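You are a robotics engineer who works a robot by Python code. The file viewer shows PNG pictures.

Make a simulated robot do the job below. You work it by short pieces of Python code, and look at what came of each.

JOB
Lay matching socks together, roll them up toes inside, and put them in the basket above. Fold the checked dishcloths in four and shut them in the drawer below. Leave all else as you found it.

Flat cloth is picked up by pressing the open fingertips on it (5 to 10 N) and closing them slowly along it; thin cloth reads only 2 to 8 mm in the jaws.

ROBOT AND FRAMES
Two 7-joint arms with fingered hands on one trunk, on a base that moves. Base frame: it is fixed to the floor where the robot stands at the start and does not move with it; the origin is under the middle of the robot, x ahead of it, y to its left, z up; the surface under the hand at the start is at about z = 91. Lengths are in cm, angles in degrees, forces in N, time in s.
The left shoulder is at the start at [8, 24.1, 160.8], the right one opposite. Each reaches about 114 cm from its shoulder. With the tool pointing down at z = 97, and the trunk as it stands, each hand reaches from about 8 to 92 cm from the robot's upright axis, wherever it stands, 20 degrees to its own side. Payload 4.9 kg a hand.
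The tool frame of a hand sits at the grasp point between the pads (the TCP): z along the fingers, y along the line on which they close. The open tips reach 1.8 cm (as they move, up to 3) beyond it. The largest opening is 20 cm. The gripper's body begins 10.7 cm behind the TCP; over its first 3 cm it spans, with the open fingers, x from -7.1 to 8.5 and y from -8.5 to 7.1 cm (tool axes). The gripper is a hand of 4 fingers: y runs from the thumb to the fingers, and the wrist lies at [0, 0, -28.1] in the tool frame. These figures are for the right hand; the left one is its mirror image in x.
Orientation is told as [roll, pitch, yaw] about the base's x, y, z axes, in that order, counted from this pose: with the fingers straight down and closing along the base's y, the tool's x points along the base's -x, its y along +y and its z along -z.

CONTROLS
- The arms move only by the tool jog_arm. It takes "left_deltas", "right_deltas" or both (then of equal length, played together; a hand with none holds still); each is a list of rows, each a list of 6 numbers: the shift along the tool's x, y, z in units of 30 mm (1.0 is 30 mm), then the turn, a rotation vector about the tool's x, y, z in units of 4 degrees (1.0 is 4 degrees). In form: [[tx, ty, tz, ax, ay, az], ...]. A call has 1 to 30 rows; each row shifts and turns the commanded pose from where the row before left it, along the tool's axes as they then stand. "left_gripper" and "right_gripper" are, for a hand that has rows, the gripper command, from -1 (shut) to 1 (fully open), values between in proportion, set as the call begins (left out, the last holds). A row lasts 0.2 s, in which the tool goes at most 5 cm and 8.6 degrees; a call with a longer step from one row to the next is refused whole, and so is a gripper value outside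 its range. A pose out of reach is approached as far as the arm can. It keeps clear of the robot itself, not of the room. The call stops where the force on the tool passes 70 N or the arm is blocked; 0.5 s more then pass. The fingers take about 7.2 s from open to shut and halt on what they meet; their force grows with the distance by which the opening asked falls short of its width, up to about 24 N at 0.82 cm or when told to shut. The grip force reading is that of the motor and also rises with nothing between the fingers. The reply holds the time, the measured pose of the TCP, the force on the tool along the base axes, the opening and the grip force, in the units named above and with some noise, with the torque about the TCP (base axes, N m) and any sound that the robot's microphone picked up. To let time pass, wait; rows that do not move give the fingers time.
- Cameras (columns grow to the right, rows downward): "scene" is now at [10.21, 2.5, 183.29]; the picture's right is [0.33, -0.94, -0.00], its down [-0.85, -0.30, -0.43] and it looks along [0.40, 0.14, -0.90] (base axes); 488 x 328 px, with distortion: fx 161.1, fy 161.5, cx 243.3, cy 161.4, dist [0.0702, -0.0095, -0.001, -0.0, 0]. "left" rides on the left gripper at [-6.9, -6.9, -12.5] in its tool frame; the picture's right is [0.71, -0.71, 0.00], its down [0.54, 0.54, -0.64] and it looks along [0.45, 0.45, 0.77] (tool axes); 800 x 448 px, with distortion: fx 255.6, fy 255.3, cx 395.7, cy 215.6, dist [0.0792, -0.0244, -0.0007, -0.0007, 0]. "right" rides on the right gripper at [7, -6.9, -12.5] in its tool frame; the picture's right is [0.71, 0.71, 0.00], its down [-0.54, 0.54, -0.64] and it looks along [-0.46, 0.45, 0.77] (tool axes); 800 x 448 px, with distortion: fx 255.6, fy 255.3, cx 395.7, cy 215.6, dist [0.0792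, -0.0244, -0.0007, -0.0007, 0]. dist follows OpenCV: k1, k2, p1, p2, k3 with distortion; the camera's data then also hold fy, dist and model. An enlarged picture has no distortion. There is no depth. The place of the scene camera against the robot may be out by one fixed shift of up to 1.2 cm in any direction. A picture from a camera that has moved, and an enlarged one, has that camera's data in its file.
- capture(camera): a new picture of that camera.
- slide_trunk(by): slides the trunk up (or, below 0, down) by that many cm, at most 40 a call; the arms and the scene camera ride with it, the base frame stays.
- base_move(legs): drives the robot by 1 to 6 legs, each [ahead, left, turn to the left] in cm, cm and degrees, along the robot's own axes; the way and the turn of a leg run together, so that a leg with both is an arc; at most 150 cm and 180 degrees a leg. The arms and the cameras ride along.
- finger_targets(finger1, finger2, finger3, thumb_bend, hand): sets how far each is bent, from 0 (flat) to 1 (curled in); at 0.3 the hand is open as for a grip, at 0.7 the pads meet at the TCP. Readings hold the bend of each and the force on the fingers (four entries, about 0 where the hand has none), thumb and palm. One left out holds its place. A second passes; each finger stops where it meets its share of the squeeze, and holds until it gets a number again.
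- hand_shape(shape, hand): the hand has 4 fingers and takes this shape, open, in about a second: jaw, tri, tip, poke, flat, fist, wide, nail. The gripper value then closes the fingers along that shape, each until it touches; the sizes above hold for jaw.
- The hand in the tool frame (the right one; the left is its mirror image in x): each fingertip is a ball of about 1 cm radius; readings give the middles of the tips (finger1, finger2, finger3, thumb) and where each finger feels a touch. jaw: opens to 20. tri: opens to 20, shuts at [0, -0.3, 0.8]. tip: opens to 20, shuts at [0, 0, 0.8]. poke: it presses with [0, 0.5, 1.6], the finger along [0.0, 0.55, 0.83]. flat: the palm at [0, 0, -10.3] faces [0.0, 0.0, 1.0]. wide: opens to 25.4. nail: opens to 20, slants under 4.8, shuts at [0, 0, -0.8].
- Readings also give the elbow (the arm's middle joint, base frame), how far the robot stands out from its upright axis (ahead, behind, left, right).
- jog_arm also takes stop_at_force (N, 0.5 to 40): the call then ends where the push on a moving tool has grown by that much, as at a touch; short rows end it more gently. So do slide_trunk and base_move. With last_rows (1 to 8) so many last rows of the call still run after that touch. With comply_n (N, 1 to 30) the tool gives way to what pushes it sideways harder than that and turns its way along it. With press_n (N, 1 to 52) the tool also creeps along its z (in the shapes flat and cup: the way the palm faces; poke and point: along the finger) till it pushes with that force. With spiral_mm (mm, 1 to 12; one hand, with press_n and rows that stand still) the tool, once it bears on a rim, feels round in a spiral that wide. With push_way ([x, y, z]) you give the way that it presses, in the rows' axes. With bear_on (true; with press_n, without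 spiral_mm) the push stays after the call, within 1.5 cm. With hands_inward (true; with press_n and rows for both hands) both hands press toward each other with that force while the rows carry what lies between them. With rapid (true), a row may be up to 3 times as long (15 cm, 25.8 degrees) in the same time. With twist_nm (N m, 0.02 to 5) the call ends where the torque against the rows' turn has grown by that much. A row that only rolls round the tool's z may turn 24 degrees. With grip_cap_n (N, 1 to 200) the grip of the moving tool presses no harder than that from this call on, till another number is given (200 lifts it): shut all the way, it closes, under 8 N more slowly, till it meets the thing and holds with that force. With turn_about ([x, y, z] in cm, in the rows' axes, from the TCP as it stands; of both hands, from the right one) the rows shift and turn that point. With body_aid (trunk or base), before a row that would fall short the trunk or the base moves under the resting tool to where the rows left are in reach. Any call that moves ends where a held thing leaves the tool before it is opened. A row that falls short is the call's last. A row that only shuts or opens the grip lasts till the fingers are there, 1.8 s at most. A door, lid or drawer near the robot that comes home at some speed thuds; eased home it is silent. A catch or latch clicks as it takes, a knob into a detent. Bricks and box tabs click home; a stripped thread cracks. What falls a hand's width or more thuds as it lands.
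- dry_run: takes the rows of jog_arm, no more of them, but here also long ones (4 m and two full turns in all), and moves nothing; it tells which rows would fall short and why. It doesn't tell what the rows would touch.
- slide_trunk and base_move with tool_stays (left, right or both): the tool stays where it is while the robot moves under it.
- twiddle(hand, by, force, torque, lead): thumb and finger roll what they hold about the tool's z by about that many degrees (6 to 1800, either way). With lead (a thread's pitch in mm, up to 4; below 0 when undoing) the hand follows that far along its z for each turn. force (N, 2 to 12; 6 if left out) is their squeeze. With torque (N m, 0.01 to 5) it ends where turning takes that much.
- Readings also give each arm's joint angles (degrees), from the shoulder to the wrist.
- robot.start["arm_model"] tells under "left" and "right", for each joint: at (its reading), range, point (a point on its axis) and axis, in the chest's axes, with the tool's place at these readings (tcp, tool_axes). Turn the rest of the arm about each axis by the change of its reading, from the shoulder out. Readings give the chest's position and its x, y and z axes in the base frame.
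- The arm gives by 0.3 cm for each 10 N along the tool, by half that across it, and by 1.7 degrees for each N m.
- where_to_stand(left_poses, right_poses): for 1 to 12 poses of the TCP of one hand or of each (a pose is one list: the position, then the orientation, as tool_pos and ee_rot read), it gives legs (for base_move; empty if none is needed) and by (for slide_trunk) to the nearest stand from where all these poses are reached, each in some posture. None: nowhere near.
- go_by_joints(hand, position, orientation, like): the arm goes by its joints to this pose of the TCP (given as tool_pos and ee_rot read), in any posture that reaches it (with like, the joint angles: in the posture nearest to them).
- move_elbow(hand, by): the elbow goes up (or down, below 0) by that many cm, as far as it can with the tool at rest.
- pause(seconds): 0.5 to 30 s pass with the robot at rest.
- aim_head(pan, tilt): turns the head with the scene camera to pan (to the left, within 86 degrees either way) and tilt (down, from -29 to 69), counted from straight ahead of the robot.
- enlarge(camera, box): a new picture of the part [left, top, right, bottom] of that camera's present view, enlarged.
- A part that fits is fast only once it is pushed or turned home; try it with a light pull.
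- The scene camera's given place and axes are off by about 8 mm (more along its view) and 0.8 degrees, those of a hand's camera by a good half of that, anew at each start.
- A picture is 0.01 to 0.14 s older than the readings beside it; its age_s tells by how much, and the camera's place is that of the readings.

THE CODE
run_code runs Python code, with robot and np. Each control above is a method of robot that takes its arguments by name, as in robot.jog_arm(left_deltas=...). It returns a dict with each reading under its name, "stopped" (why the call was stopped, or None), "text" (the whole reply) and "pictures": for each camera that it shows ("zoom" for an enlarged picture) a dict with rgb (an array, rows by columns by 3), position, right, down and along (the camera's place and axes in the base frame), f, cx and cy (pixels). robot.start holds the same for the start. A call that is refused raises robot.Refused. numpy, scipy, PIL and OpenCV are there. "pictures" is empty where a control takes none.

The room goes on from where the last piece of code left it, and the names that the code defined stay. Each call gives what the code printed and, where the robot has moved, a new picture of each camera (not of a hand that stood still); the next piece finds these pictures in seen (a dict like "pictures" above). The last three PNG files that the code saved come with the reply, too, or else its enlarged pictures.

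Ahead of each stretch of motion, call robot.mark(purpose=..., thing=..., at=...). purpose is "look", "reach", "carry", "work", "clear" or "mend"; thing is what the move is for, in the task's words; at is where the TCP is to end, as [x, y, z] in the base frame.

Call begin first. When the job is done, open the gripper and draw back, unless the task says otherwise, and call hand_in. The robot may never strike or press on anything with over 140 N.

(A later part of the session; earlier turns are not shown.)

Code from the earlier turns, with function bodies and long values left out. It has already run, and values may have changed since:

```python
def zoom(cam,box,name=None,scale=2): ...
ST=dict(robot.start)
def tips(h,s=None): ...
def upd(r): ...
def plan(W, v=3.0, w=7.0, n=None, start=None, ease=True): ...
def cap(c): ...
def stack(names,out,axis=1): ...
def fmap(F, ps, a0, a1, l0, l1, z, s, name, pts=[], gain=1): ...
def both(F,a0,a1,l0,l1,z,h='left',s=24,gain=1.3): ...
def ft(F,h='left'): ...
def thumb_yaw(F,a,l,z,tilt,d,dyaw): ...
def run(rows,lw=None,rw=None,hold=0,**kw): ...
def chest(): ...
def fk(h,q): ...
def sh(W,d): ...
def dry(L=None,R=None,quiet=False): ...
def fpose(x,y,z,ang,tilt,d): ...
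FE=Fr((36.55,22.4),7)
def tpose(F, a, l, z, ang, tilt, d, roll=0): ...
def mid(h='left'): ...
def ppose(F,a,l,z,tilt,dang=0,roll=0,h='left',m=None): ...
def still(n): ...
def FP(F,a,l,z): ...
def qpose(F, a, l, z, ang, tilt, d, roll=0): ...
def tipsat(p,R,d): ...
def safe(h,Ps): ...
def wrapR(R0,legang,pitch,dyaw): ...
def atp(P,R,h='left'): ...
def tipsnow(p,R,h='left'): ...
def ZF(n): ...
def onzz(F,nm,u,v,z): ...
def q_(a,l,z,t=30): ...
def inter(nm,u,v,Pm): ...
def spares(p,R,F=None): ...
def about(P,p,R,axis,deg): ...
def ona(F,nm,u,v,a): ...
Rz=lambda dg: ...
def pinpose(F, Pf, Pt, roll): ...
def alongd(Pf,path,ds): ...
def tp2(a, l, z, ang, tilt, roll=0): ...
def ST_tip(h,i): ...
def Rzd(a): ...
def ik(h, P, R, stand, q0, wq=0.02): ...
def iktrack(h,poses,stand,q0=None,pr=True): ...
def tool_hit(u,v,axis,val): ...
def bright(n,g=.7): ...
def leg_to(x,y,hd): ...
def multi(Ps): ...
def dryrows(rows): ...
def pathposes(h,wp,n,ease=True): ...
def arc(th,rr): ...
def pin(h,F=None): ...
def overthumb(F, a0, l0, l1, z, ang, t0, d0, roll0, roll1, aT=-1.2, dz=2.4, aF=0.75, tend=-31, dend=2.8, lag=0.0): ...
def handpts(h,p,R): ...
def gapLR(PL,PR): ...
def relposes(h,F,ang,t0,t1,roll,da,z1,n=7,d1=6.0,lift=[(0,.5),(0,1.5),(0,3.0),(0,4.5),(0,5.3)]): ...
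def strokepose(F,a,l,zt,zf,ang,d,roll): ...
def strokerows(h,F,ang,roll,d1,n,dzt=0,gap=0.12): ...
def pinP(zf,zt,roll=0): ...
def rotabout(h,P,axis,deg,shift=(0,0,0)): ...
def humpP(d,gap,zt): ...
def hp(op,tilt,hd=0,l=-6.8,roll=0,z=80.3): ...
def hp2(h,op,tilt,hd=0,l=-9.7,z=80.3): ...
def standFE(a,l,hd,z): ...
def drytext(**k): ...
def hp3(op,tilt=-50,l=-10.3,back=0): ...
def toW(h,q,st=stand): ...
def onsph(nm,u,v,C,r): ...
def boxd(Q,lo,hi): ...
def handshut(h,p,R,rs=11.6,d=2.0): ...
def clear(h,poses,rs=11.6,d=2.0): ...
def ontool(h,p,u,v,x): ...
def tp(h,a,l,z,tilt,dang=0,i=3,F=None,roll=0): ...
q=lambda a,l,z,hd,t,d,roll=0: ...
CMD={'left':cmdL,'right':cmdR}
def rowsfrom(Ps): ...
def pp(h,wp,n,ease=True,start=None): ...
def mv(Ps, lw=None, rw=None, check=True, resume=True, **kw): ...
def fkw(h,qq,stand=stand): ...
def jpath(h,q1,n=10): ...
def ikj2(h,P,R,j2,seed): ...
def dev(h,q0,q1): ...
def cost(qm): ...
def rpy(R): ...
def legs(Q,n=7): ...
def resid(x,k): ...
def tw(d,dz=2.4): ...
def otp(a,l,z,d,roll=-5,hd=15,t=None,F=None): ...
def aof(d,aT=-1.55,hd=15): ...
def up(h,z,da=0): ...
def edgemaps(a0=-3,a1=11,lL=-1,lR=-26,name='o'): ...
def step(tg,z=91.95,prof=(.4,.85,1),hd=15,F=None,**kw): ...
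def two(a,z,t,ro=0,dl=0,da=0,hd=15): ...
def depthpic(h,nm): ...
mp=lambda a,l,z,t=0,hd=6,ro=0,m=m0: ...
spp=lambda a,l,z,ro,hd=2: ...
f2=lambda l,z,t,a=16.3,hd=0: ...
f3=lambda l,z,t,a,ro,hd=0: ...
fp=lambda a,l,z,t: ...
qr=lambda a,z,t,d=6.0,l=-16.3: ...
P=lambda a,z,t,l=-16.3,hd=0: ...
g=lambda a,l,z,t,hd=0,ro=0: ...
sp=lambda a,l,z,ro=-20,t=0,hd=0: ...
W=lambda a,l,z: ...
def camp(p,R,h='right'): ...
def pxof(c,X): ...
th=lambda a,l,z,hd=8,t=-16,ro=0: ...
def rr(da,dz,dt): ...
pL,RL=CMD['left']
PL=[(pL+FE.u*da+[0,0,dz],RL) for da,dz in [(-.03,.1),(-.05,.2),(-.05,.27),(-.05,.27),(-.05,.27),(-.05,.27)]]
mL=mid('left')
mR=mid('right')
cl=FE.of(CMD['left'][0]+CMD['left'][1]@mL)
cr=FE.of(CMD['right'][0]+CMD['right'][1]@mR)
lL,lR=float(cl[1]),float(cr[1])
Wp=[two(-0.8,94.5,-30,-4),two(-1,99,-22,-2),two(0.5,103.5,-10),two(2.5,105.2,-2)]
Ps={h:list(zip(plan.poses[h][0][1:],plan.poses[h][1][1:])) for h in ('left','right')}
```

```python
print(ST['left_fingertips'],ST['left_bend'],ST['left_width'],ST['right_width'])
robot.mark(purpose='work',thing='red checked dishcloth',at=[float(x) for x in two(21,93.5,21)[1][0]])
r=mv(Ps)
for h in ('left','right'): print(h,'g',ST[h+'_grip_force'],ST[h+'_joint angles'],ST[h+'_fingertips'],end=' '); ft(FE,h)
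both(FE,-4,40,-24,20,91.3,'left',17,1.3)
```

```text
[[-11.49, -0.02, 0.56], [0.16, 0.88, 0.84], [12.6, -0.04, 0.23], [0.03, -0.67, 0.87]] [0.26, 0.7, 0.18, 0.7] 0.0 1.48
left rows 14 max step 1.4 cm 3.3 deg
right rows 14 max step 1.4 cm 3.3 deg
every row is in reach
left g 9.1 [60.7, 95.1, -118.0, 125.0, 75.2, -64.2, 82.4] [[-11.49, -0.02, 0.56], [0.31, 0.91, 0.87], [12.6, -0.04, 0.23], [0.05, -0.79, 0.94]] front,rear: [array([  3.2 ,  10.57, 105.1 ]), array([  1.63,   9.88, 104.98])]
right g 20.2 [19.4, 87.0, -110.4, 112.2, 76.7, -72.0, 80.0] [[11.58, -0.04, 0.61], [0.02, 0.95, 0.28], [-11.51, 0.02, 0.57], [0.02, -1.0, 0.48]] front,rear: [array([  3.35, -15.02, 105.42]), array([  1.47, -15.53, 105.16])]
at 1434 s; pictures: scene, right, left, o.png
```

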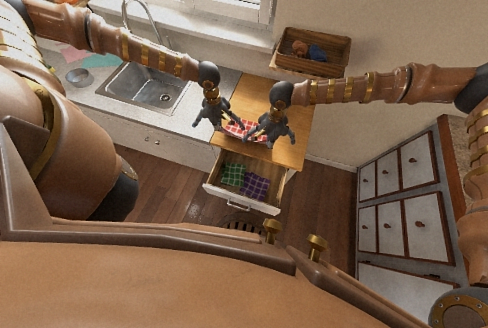

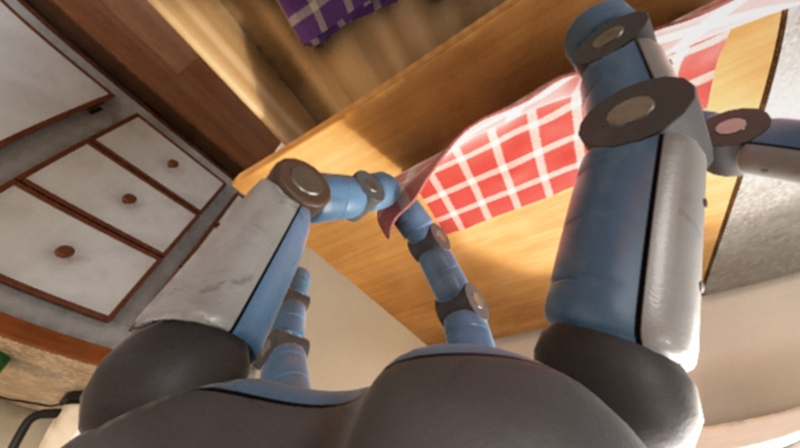

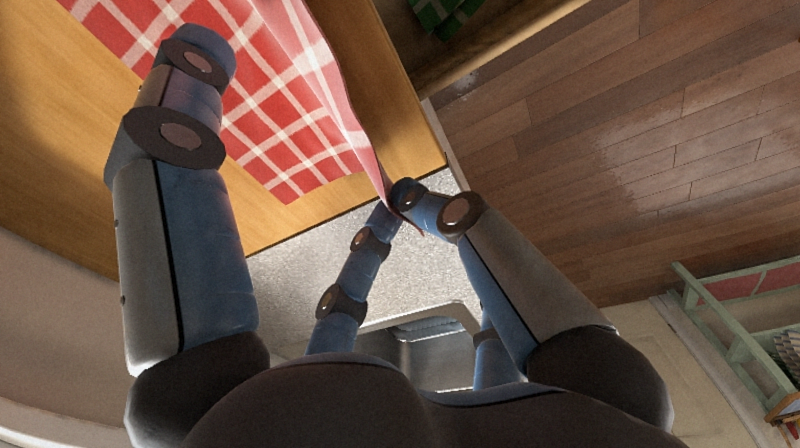

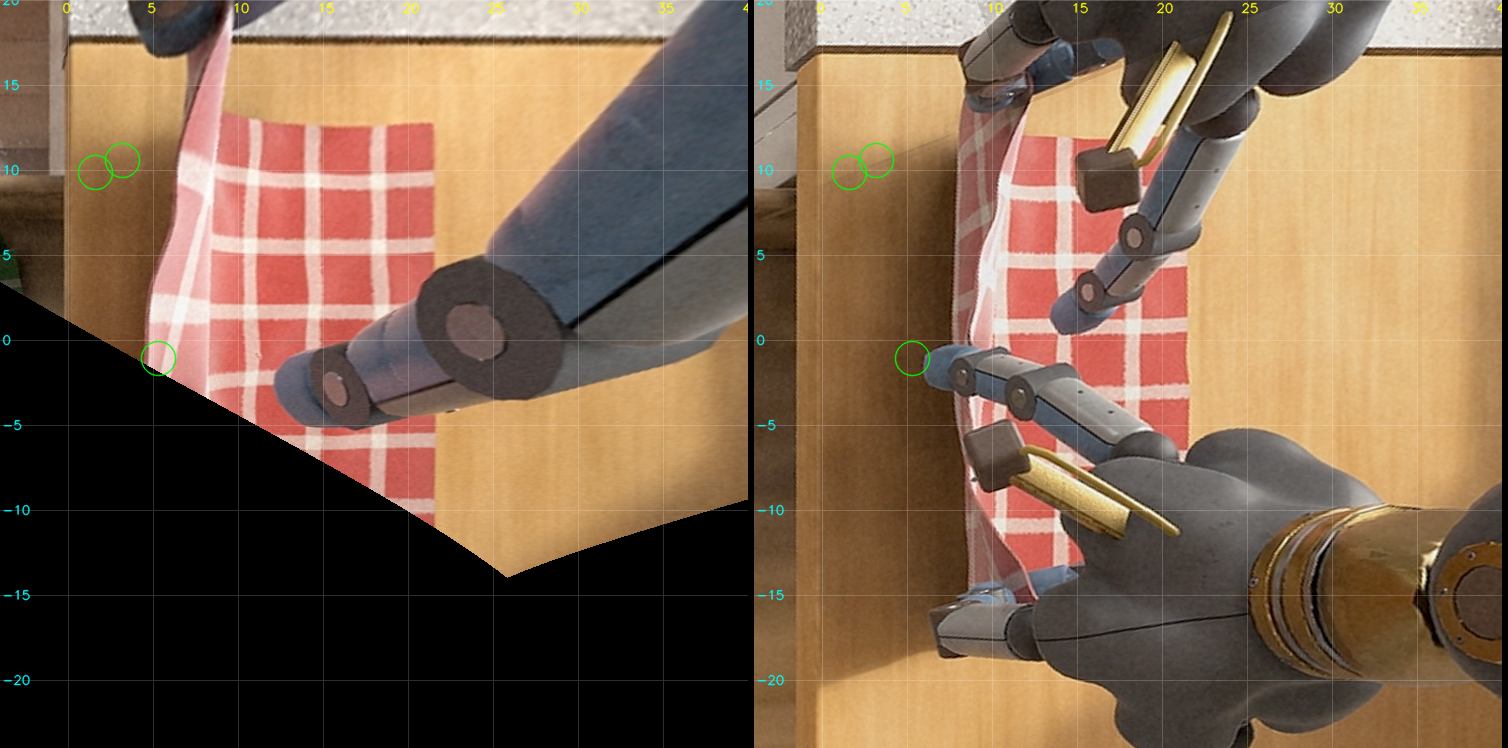

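```python
fmap(FE,cap('right'),4,28,-24,0,91.3,24,'o1',[],1.3)
Wp=[two(7,104.8,11),two(13.5,101.5,21),two(18.6,97,21)]
plan({'left':[w[0] for w in Wp],'right':[w[1] for w in Wp]},n=14,start=dict(CMD))
Ps={h:list(zip(plan.poses[h][0][1:],plan.poses[h][1][1:])) for h in ('left','right')}
print(gapLR(Ps['left'],Ps['right']))
r=mv(Ps)
for h in ('left','right'): print(h,'g',ST[h+'_grip_force'],ST[h+'_joint angles'],end=' '); ft(FE,h)
both(FE,-2,34,-22,18,91.3,'left',19,1.3); fmap(FE,cap('right'),4,28,-24,0,91.3,24,'o2',tips('right'),1.3); stack(['o1','o2'],'c')
```

```text
[3.9, 3.9, 3.9, 3.9, 3.8, 3.7, 3.6, 3.5, 3.4, 3.4, 3.4, 3.4, 3.4, 3.4]
left rows 14 max step 1.9 cm 4.1 deg
right rows 14 max step 1.9 cm 4.1 deg
every row is in reach
left g 8.9 [38.3, 80.9, -114.2, 67.8, 105.6, -79.3, 42.2] front,rear: [array([19.24, 10.56, 96.49]), array([17.75,  9.89, 97.04])]
right g 20.1 [-0.4, 76.0, -106.0, 48.3, 101.4, -86.0, 32.4] front,rear: [array([ 19.34, -15.02,  96.91]), array([ 17.65, -15.44,  97.37])]
Traceback (most recent call last):
  File "code583", line 8, in <module>
    both(FE,-2,34,-22,18,91.3,'left',19,1.3); fmap(FE,cap('right'),4,28,-24,0,91.3,24,'o2',tips('right'),1.3); stack(['o1','o2'],'c')
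                                                                                                               ~~~~~^^^^^^^^^^^^^^^^^
  File "code9", line 4, in stack
    ims=[np.array(Image.open(n+'.png')) for n in names]
                  ~~~~~~~~~~^^^^^^^^^^
FileNotFoundError: [Errno 2] No such file or directory: 'o1.png'
at 1438 s; pictures: scene, right, left, o.png, o2.png
```

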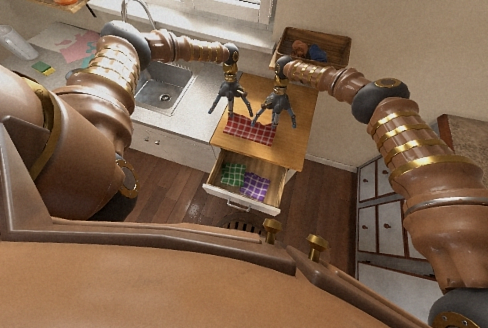

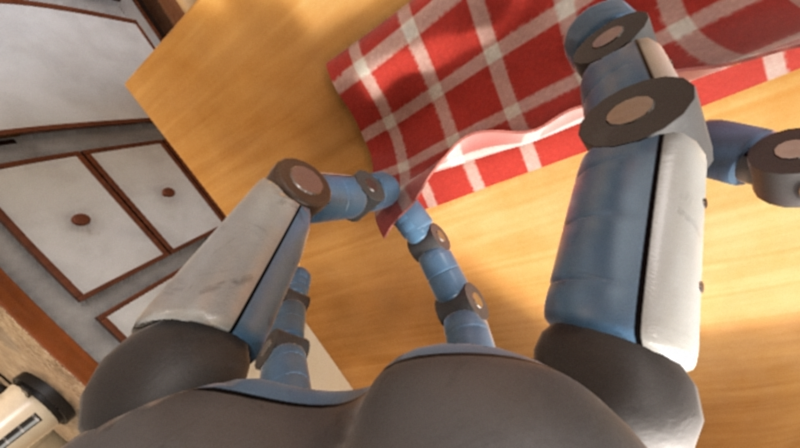

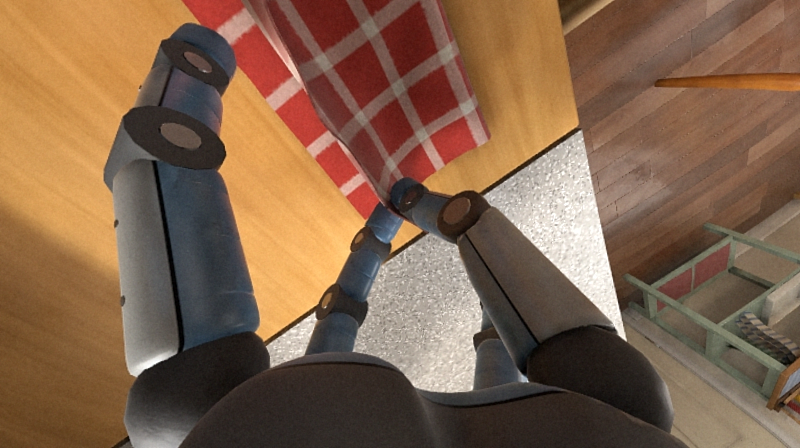

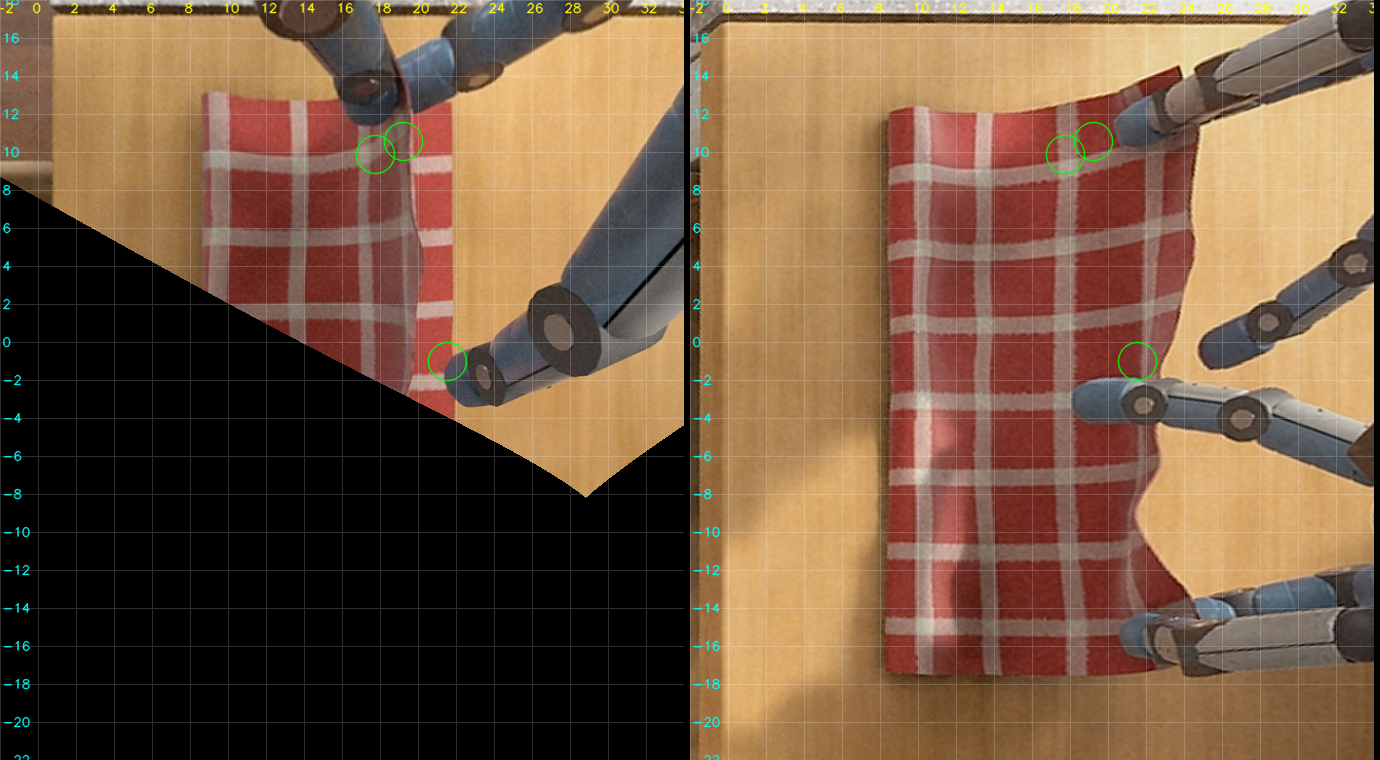

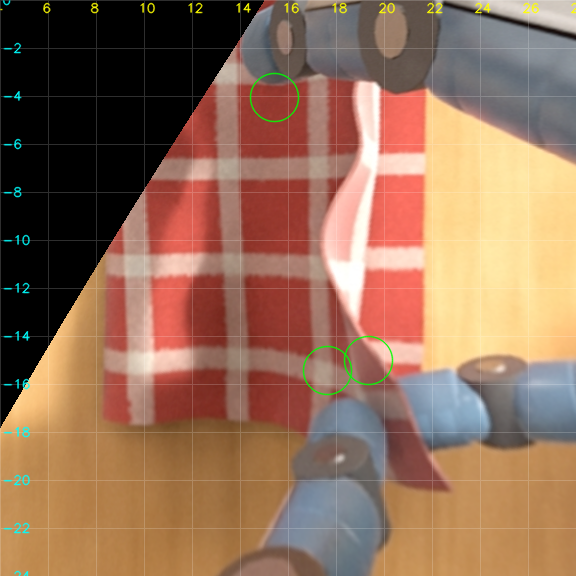

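```python
lL+=0.1; lR-=0.1
Wp=[two(19.6,95.2,22),two(20.05,93.55,22)]
plan({'left':[w[0] for w in Wp],'right':[w[1] for w in Wp]},n=5,start=dict(CMD))
Ps={h:list(zip(plan.poses[h][0][1:],plan.poses[h][1][1:])) for h in ('left','right')}
r=mv(Ps)
for h in ('left','right'): print(h,'g',ST[h+'_grip_force'],ST[h+'_wrist_force'],ST[h+'_joint angles'],ST[h+'_elbow'],end=' '); ft(FE,h)
both(FE,-2,34,-22,18,91.3,'left',19,1.3); fmap(FE,cap('right'),4,28,-24,0,91.3,24,'c',tips('right'),1.3)
```

```text
left rows 5 max step 1.0 cm 0.5 deg
right rows 5 max step 0.9 cm 0.5 deg
every row is in reach
left g 8.7 [-1.6, -2.2, 1.1] [34.7, 76.8, -113.4, 58.4, 105.1, -80.1, 37.3] [28.4, 47.4, 139.2] front,rear: [array([20.74, 10.69, 93.01]), array([19.26, 10.03, 93.58])]
right g 20.0 [-0.3, 2.0, -0.6] [-6.6, 72.2, -104.4, 33.6, 101.1, -86.8, 24.3] [39.1, -12.6, 136.4] front,rear: [array([ 20.8 , -15.2 ,  93.49]), array([ 19.12, -15.61,  93.98])]
at 1442 s; pictures: scene, right, left, o.png, c.png
```

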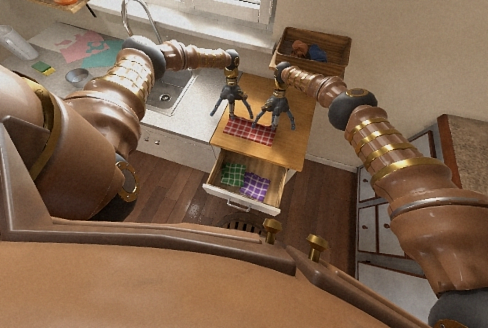

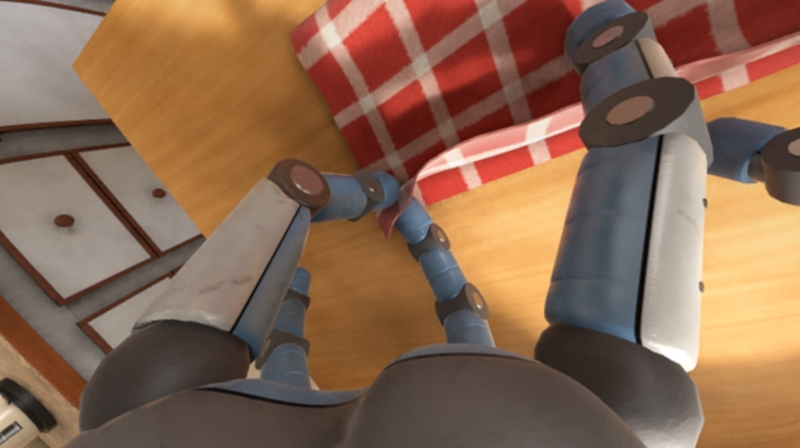

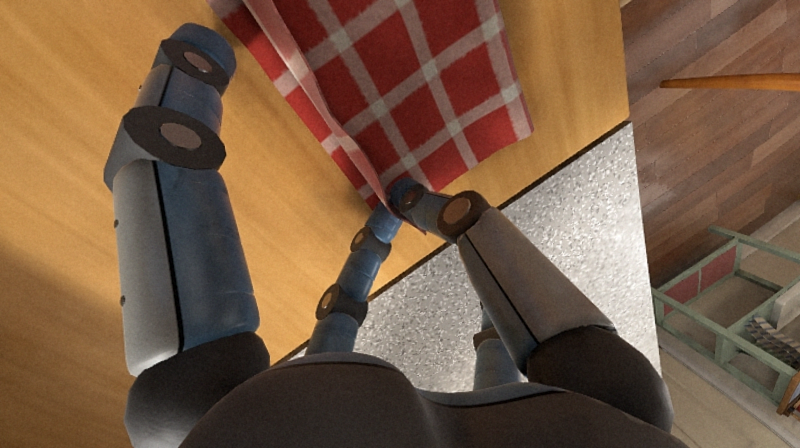

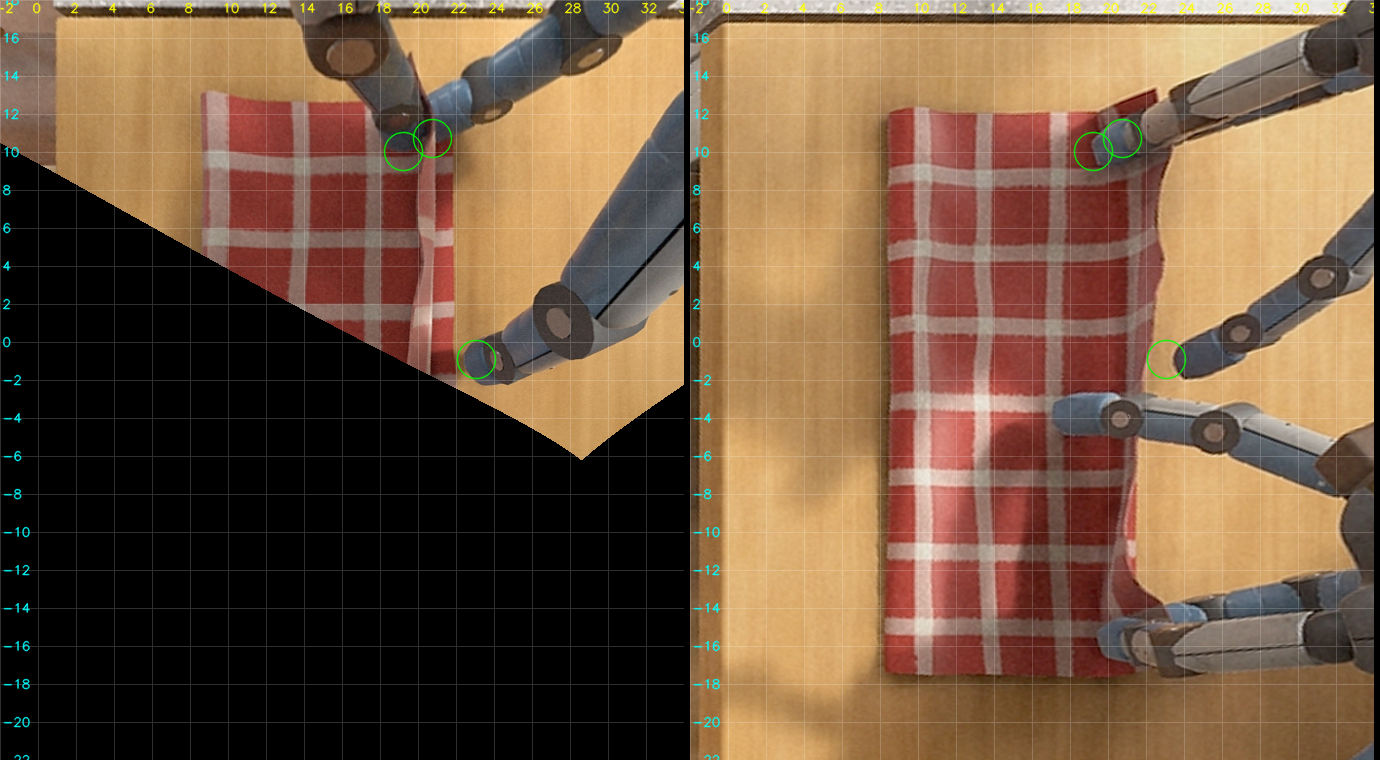

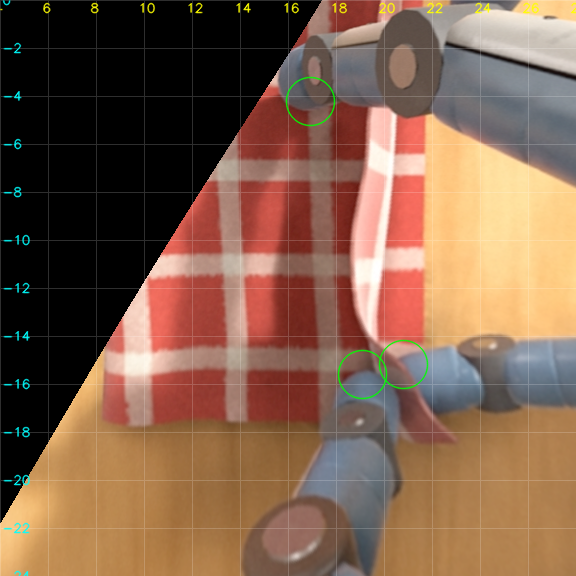

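```python
robot.mark(purpose='mend',thing='red checked dishcloth',at=[float(x) for x in two(19.5,93.5,21)[1][0]])
Wp=[two(16.5,98.5,18),two(11,103,11),two(6.5,104.0,4),two(4.6,103.0,2),two(6.5,102.4,7),two(12,100.6,17),two(16.8,97,21)]
plan({'left':[w[0] for w in Wp],'right':[w[1] for w in Wp]},n=24,start=dict(CMD))
Ps={h:list(zip(plan.poses[h][0][1:],plan.poses[h][1][1:])) for h in ('left','right')}
r=mv(Ps)
for h in ('left','right'): print(h,'g',ST[h+'_grip_force'],ST[h+'_wrist_force'],ST[h+'_joint angles'],end=' '); ft(FE,h)
both(FE,-2,34,-22,18,91.3,'left',19,1.3); fmap(FE,cap('right'),4,28,-24,0,91.3,24,'c',tips('right'),1.3)
```

```text
left rows 24 max step 2.0 cm 4.1 deg
right rows 24 max step 2.0 cm 4.1 deg
every row is in reach
left g 8.7 [-1.6, -1.5, 0.9] [40.5, 81.8, -115.3, 72.5, 105.4, -77.9, 44.2] front,rear: [array([17.4 , 10.62, 96.46]), array([15.91,  9.95, 97.01])]
right g 19.7 [-1.5, 0.5, 1.4] [2.5, 76.7, -107.0, 55.1, 101.4, -84.7, 36.3] front,rear: [array([ 17.46, -15.19,  96.98]), array([ 15.77, -15.6 ,  97.44])]
at 1448 s; pictures: scene, right, left, o.png, c.png
```

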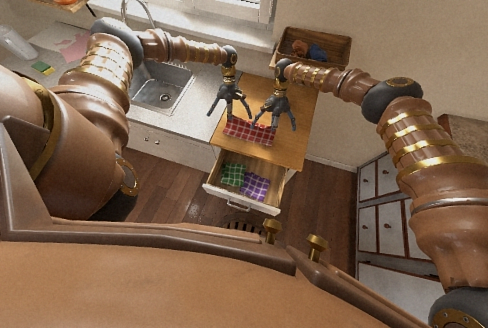

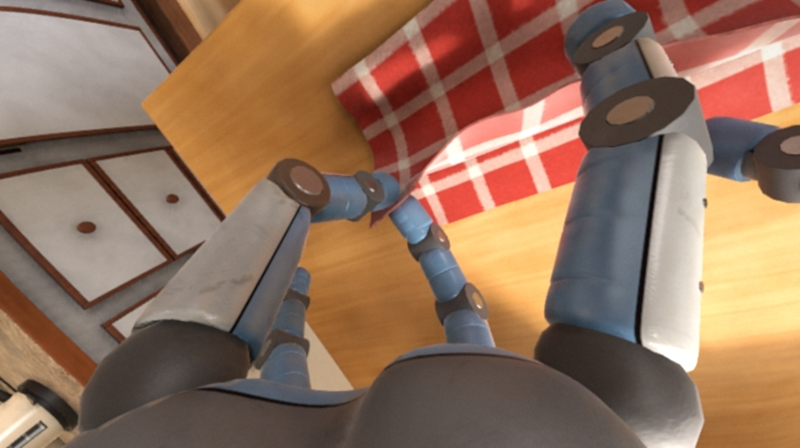

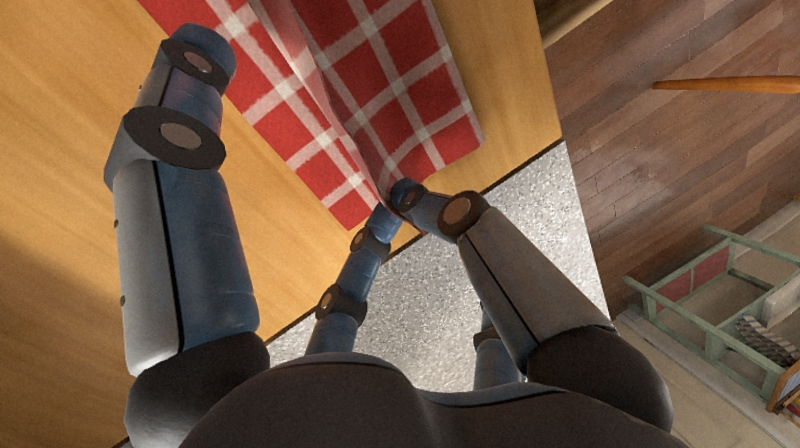

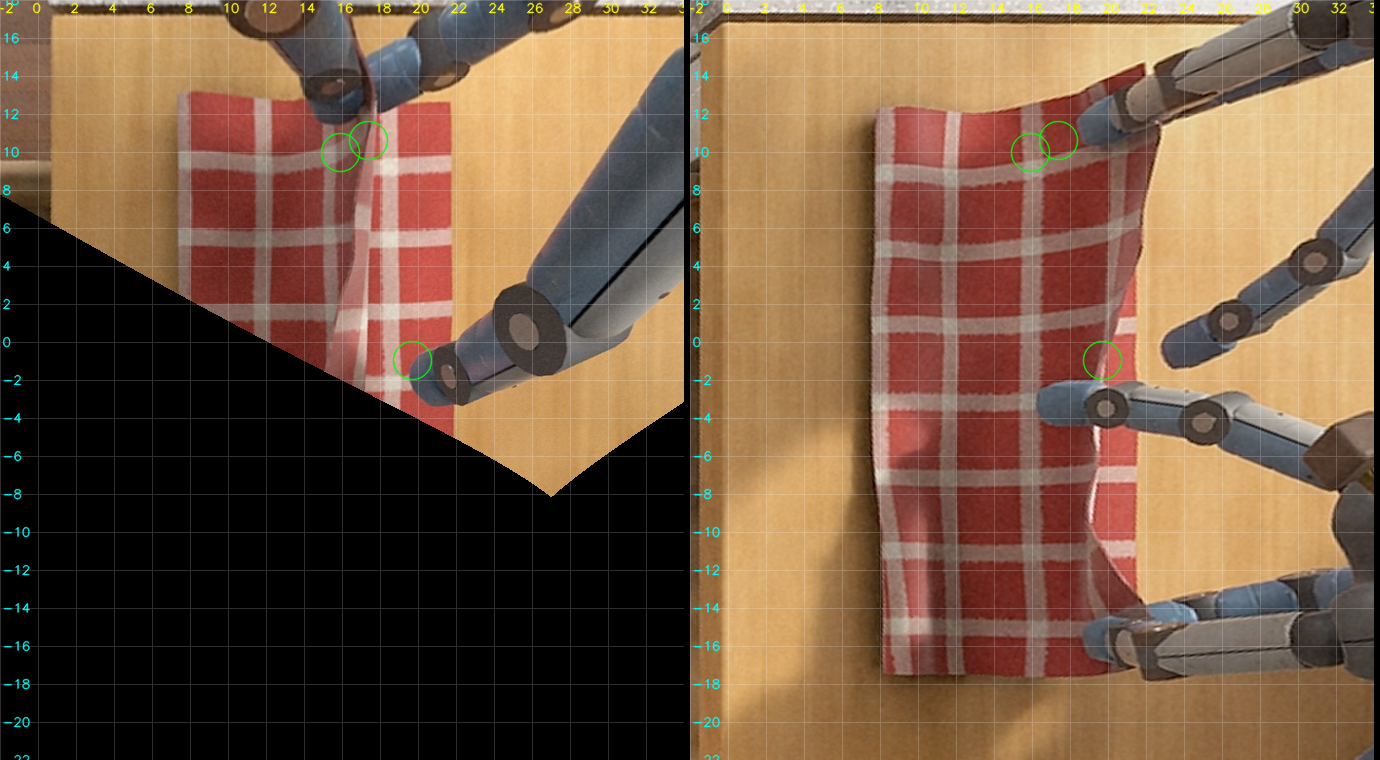

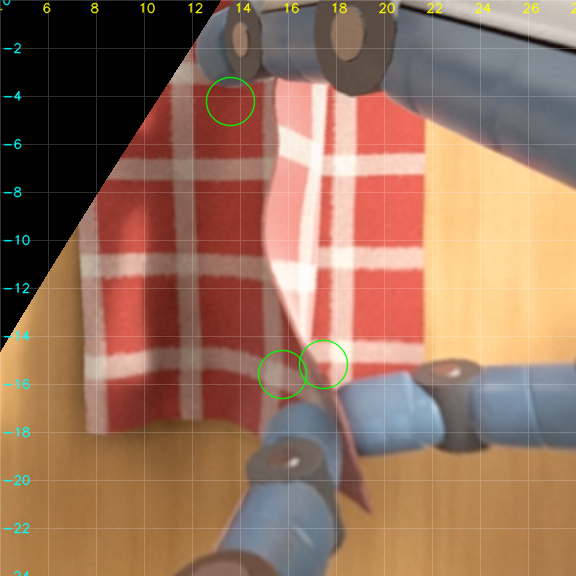

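```python
robot.mark(purpose='work',thing='red checked dishcloth',at=[float(x) for x in two(19.7,93.5,22)[1][0]])
Wp=[two(18.7,95.3,22),two(19.65,93.5,22)]
plan({'left':[w[0] for w in Wp],'right':[w[1] for w in Wp]},n=5,start=dict(CMD))
Ps={h:list(zip(plan.poses[h][0][1:],plan.poses[h][1][1:])) for h in ('left','right')}
r=mv(Ps)
for h in ('left','right'): print(h,'g',ST[h+'_grip_force'],ST[h+'_wrist_force'],ST[h+'_joint angles'],end=' '); ft(FE,h)
both(FE,-2,34,-22,18,91.3,'left',19,1.3); fmap(FE,cap('right'),4,28,-24,0,91.3,24,'c',tips('right'),1.3)
```

```text
left rows 5 max step 1.2 cm 0.4 deg
right rows 5 max step 1.2 cm 0.4 deg
every row is in reach
left g 9.4 [-0.8, -1.5, 1.4] [35.1, 77.8, -115.1, 60.1, 106.5, -78.9, 37.8] front,rear: [array([20.23, 10.6 , 93.  ]), array([18.75,  9.94, 93.57])]
right g 19.6 [-0.9, 0.1, 1.0] [-5.7, 72.5, -105.1, 35.6, 101.7, -86.3, 25.5] front,rear: [array([ 20.43, -15.13,  93.4 ]), array([ 18.74, -15.53,  93.89])]
at 1452 s; pictures: scene, right, left, o.png, c.png
```

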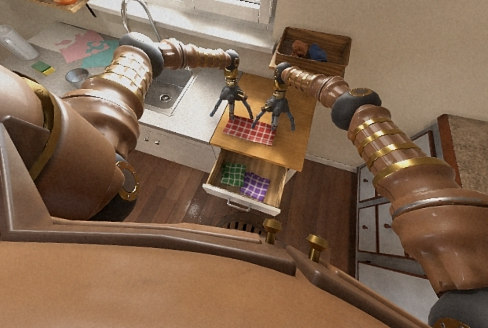

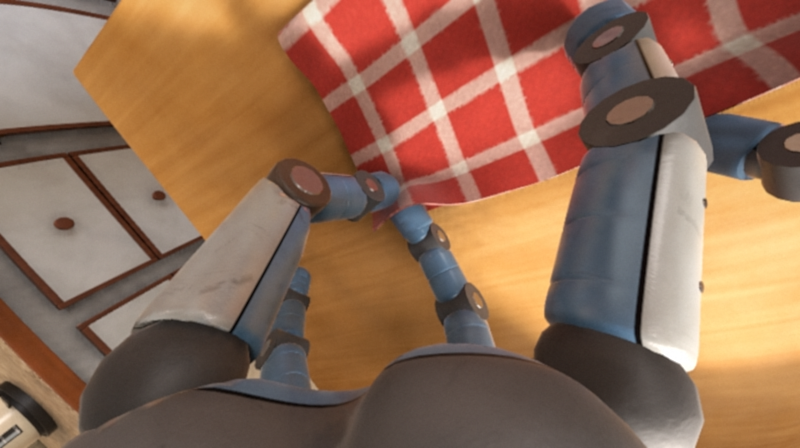

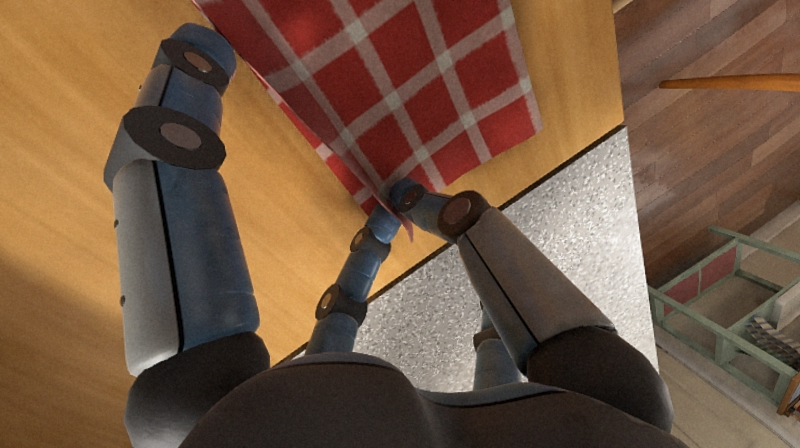

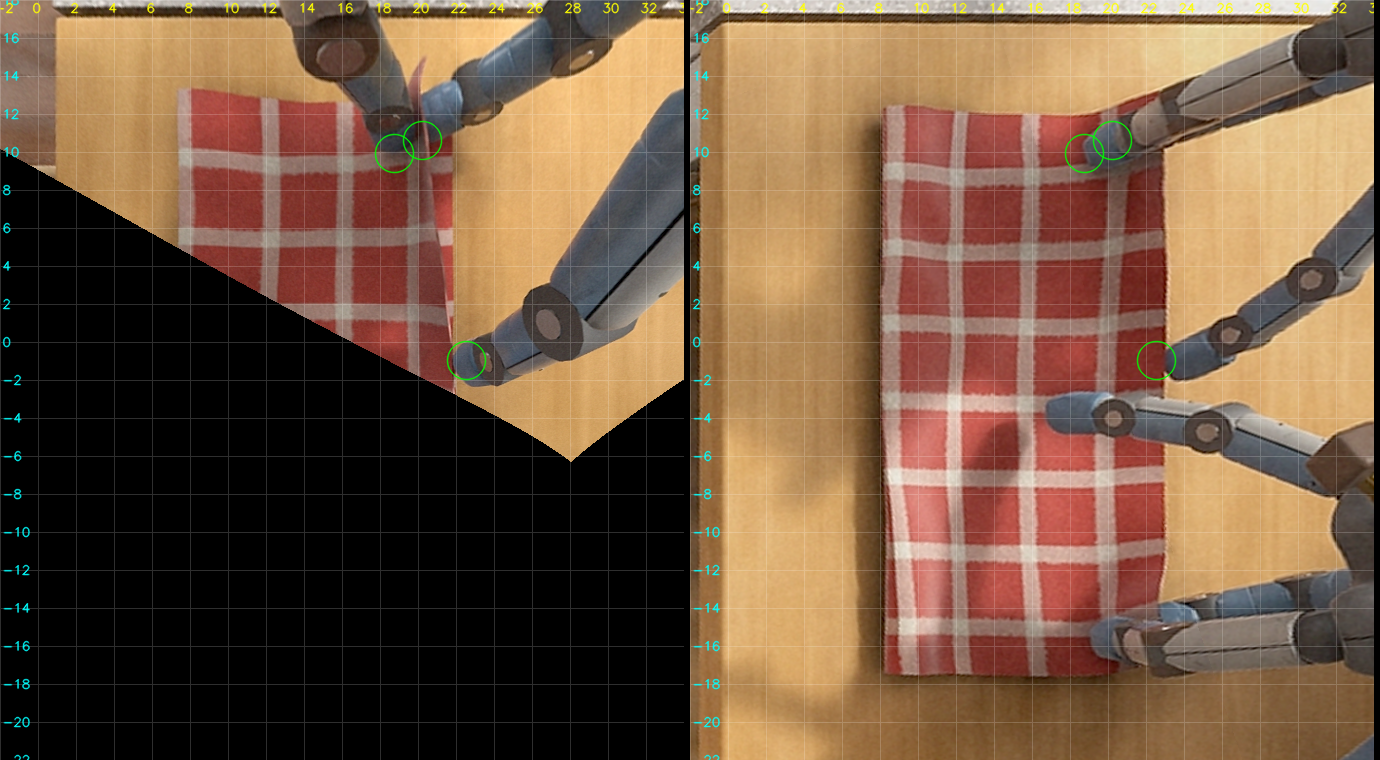

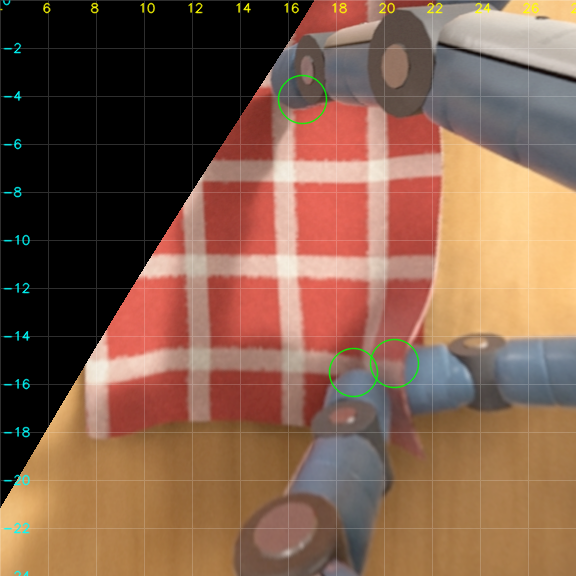

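```python
robot.mark(purpose='clear',thing='red checked dishcloth',at=[float(x) for x in two(21,99,5)[1][0]])
Ps={h:relposes(h,FE,22,22,5,0,0.3,93.2,n=7,d1=5.6) for h in ('left','right')}
print(gapLR(Ps['left'],Ps['right']))
r=mv(Ps,lw=3.7,rw=3.7)
for h in ('left','right'): print(h,'g',ST[h+'_grip_force'],ST[h+'_wrist_force'],ST[h+'_joint angles'],end=' '); ft(FE,h)
both(FE,-2,34,-22,18,91.3,'left',19,1.3); fmap(FE,cap('right'),4,28,-24,0,91.3,24,'c',tips('right'),1.3)
```

```text
left F z [92.79, 92.7, 92.68, 92.72, 92.82, 92.81, 92.71]
right F z [93.03, 92.9, 92.84, 92.84, 92.9, 92.85, 92.71]
[3.7, 3.8, 3.9, 4.0, 4.0, 4.0, 4.0, 4.0, 4.0, 4.0, 4.0, 4.0]
left rows 12 max step 1.5 cm 3.2 deg
right rows 12 max step 1.5 cm 3.2 deg
every row is in reach
left g 0.0 [-0.4, -1.6, 0.3] [42.3, 86.8, -117.6, 81.1, 95.6, -65.1, 52.9] front,rear: [array([24.45, 11.49, 97.68]), array([19.02, 10.04, 98.15])]
right g 0.1 [-0.7, 0.1, 0.3] [7.2, 81.4, -109.7, 66.7, 93.0, -72.0, 44.3] front,rear: [array([ 24.26, -13.94,  98.1 ]), array([ 18.96, -15.44,  98.61])]
at 1456 s; pictures: scene, right, left, o.png, c.png
```

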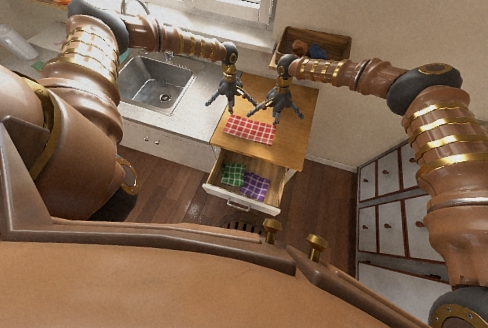

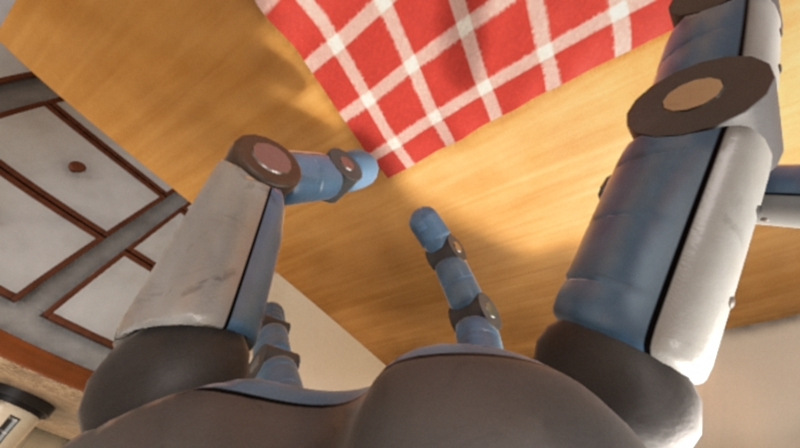

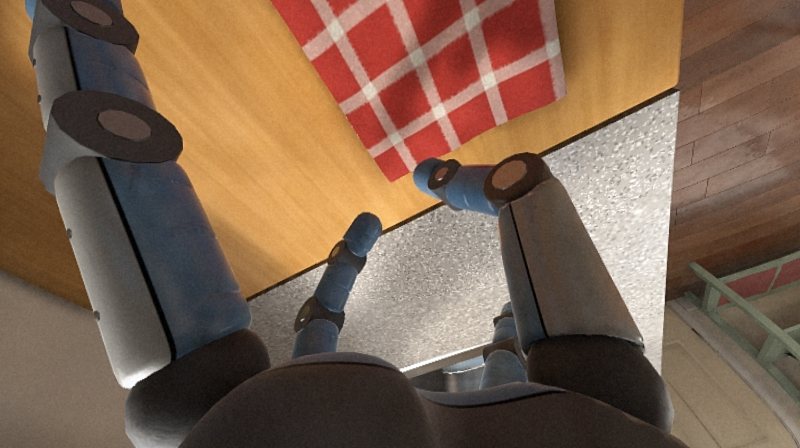

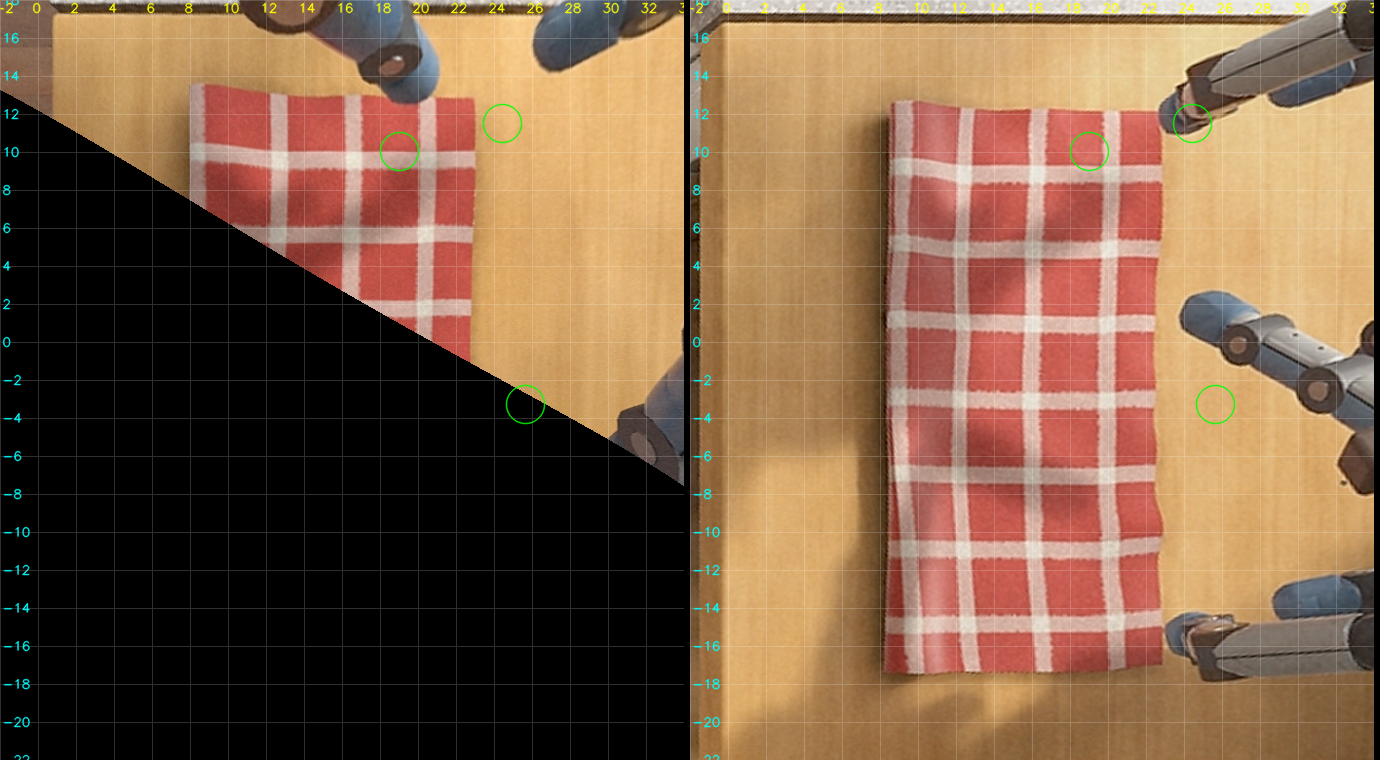

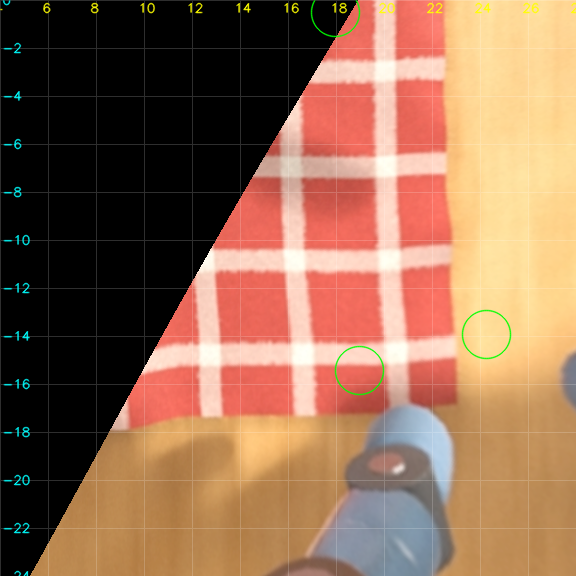

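```python
PR=pp('right',[q(21,-15,98,55,4,5.7),q(17.6,-13.9,94.3,90,4,5.7)],14)
PL=pp('left',[q(24,21,100.5,12,2,5.7),q(22,30,102,8,0,5.7)],12)
PL+=[PL[-1]]*(len(PR)-len(PL))
print(gapLR(PL,PR))
robot.mark(purpose='reach',thing='red checked dishcloth',at=[float(x) for x in q(17.6,-13.7,92.1,90,4,5.7)[0]])
if min(gapLR(PL,PR))>2:
    r=mv({'left':PL,'right':PR})
    print(ST['right_joint angles'],ST['left_joint angles'],ST['right_fingertips']); ft(FE,'right')
    both(FE,2,30,-24,16,91.3,'right',19,1.3)
```

```text
[4.4, 5.7, 8.0, 10.8, 13.8, 15.8, 17.5, 19.0, 20.5, 21.9, 22.8, 22.8, 22.7, 22.6]
left rows 14 max step 2.0 cm 1.0 deg
right rows 14 max step 1.0 cm 6.7 deg
every row is in reach
[10.4, 81.4, -115.5, 78.5, 84.1, -67.1, -18.7] [59.5, 90.8, -117.3, 84.8, 93.6, -62.9, 33.1] [[14.62, -0.01, -1.31], [0.02, 2.77, 0.88], [-14.58, -0.02, -1.31], [-0.05, -2.76, 0.85]]
front,rear: [array([ 17.48, -13.91,  94.37]), array([ 17.55, -19.42,  94.8 ])]
at 1459 s; pictures: scene, right, left, o.png
```

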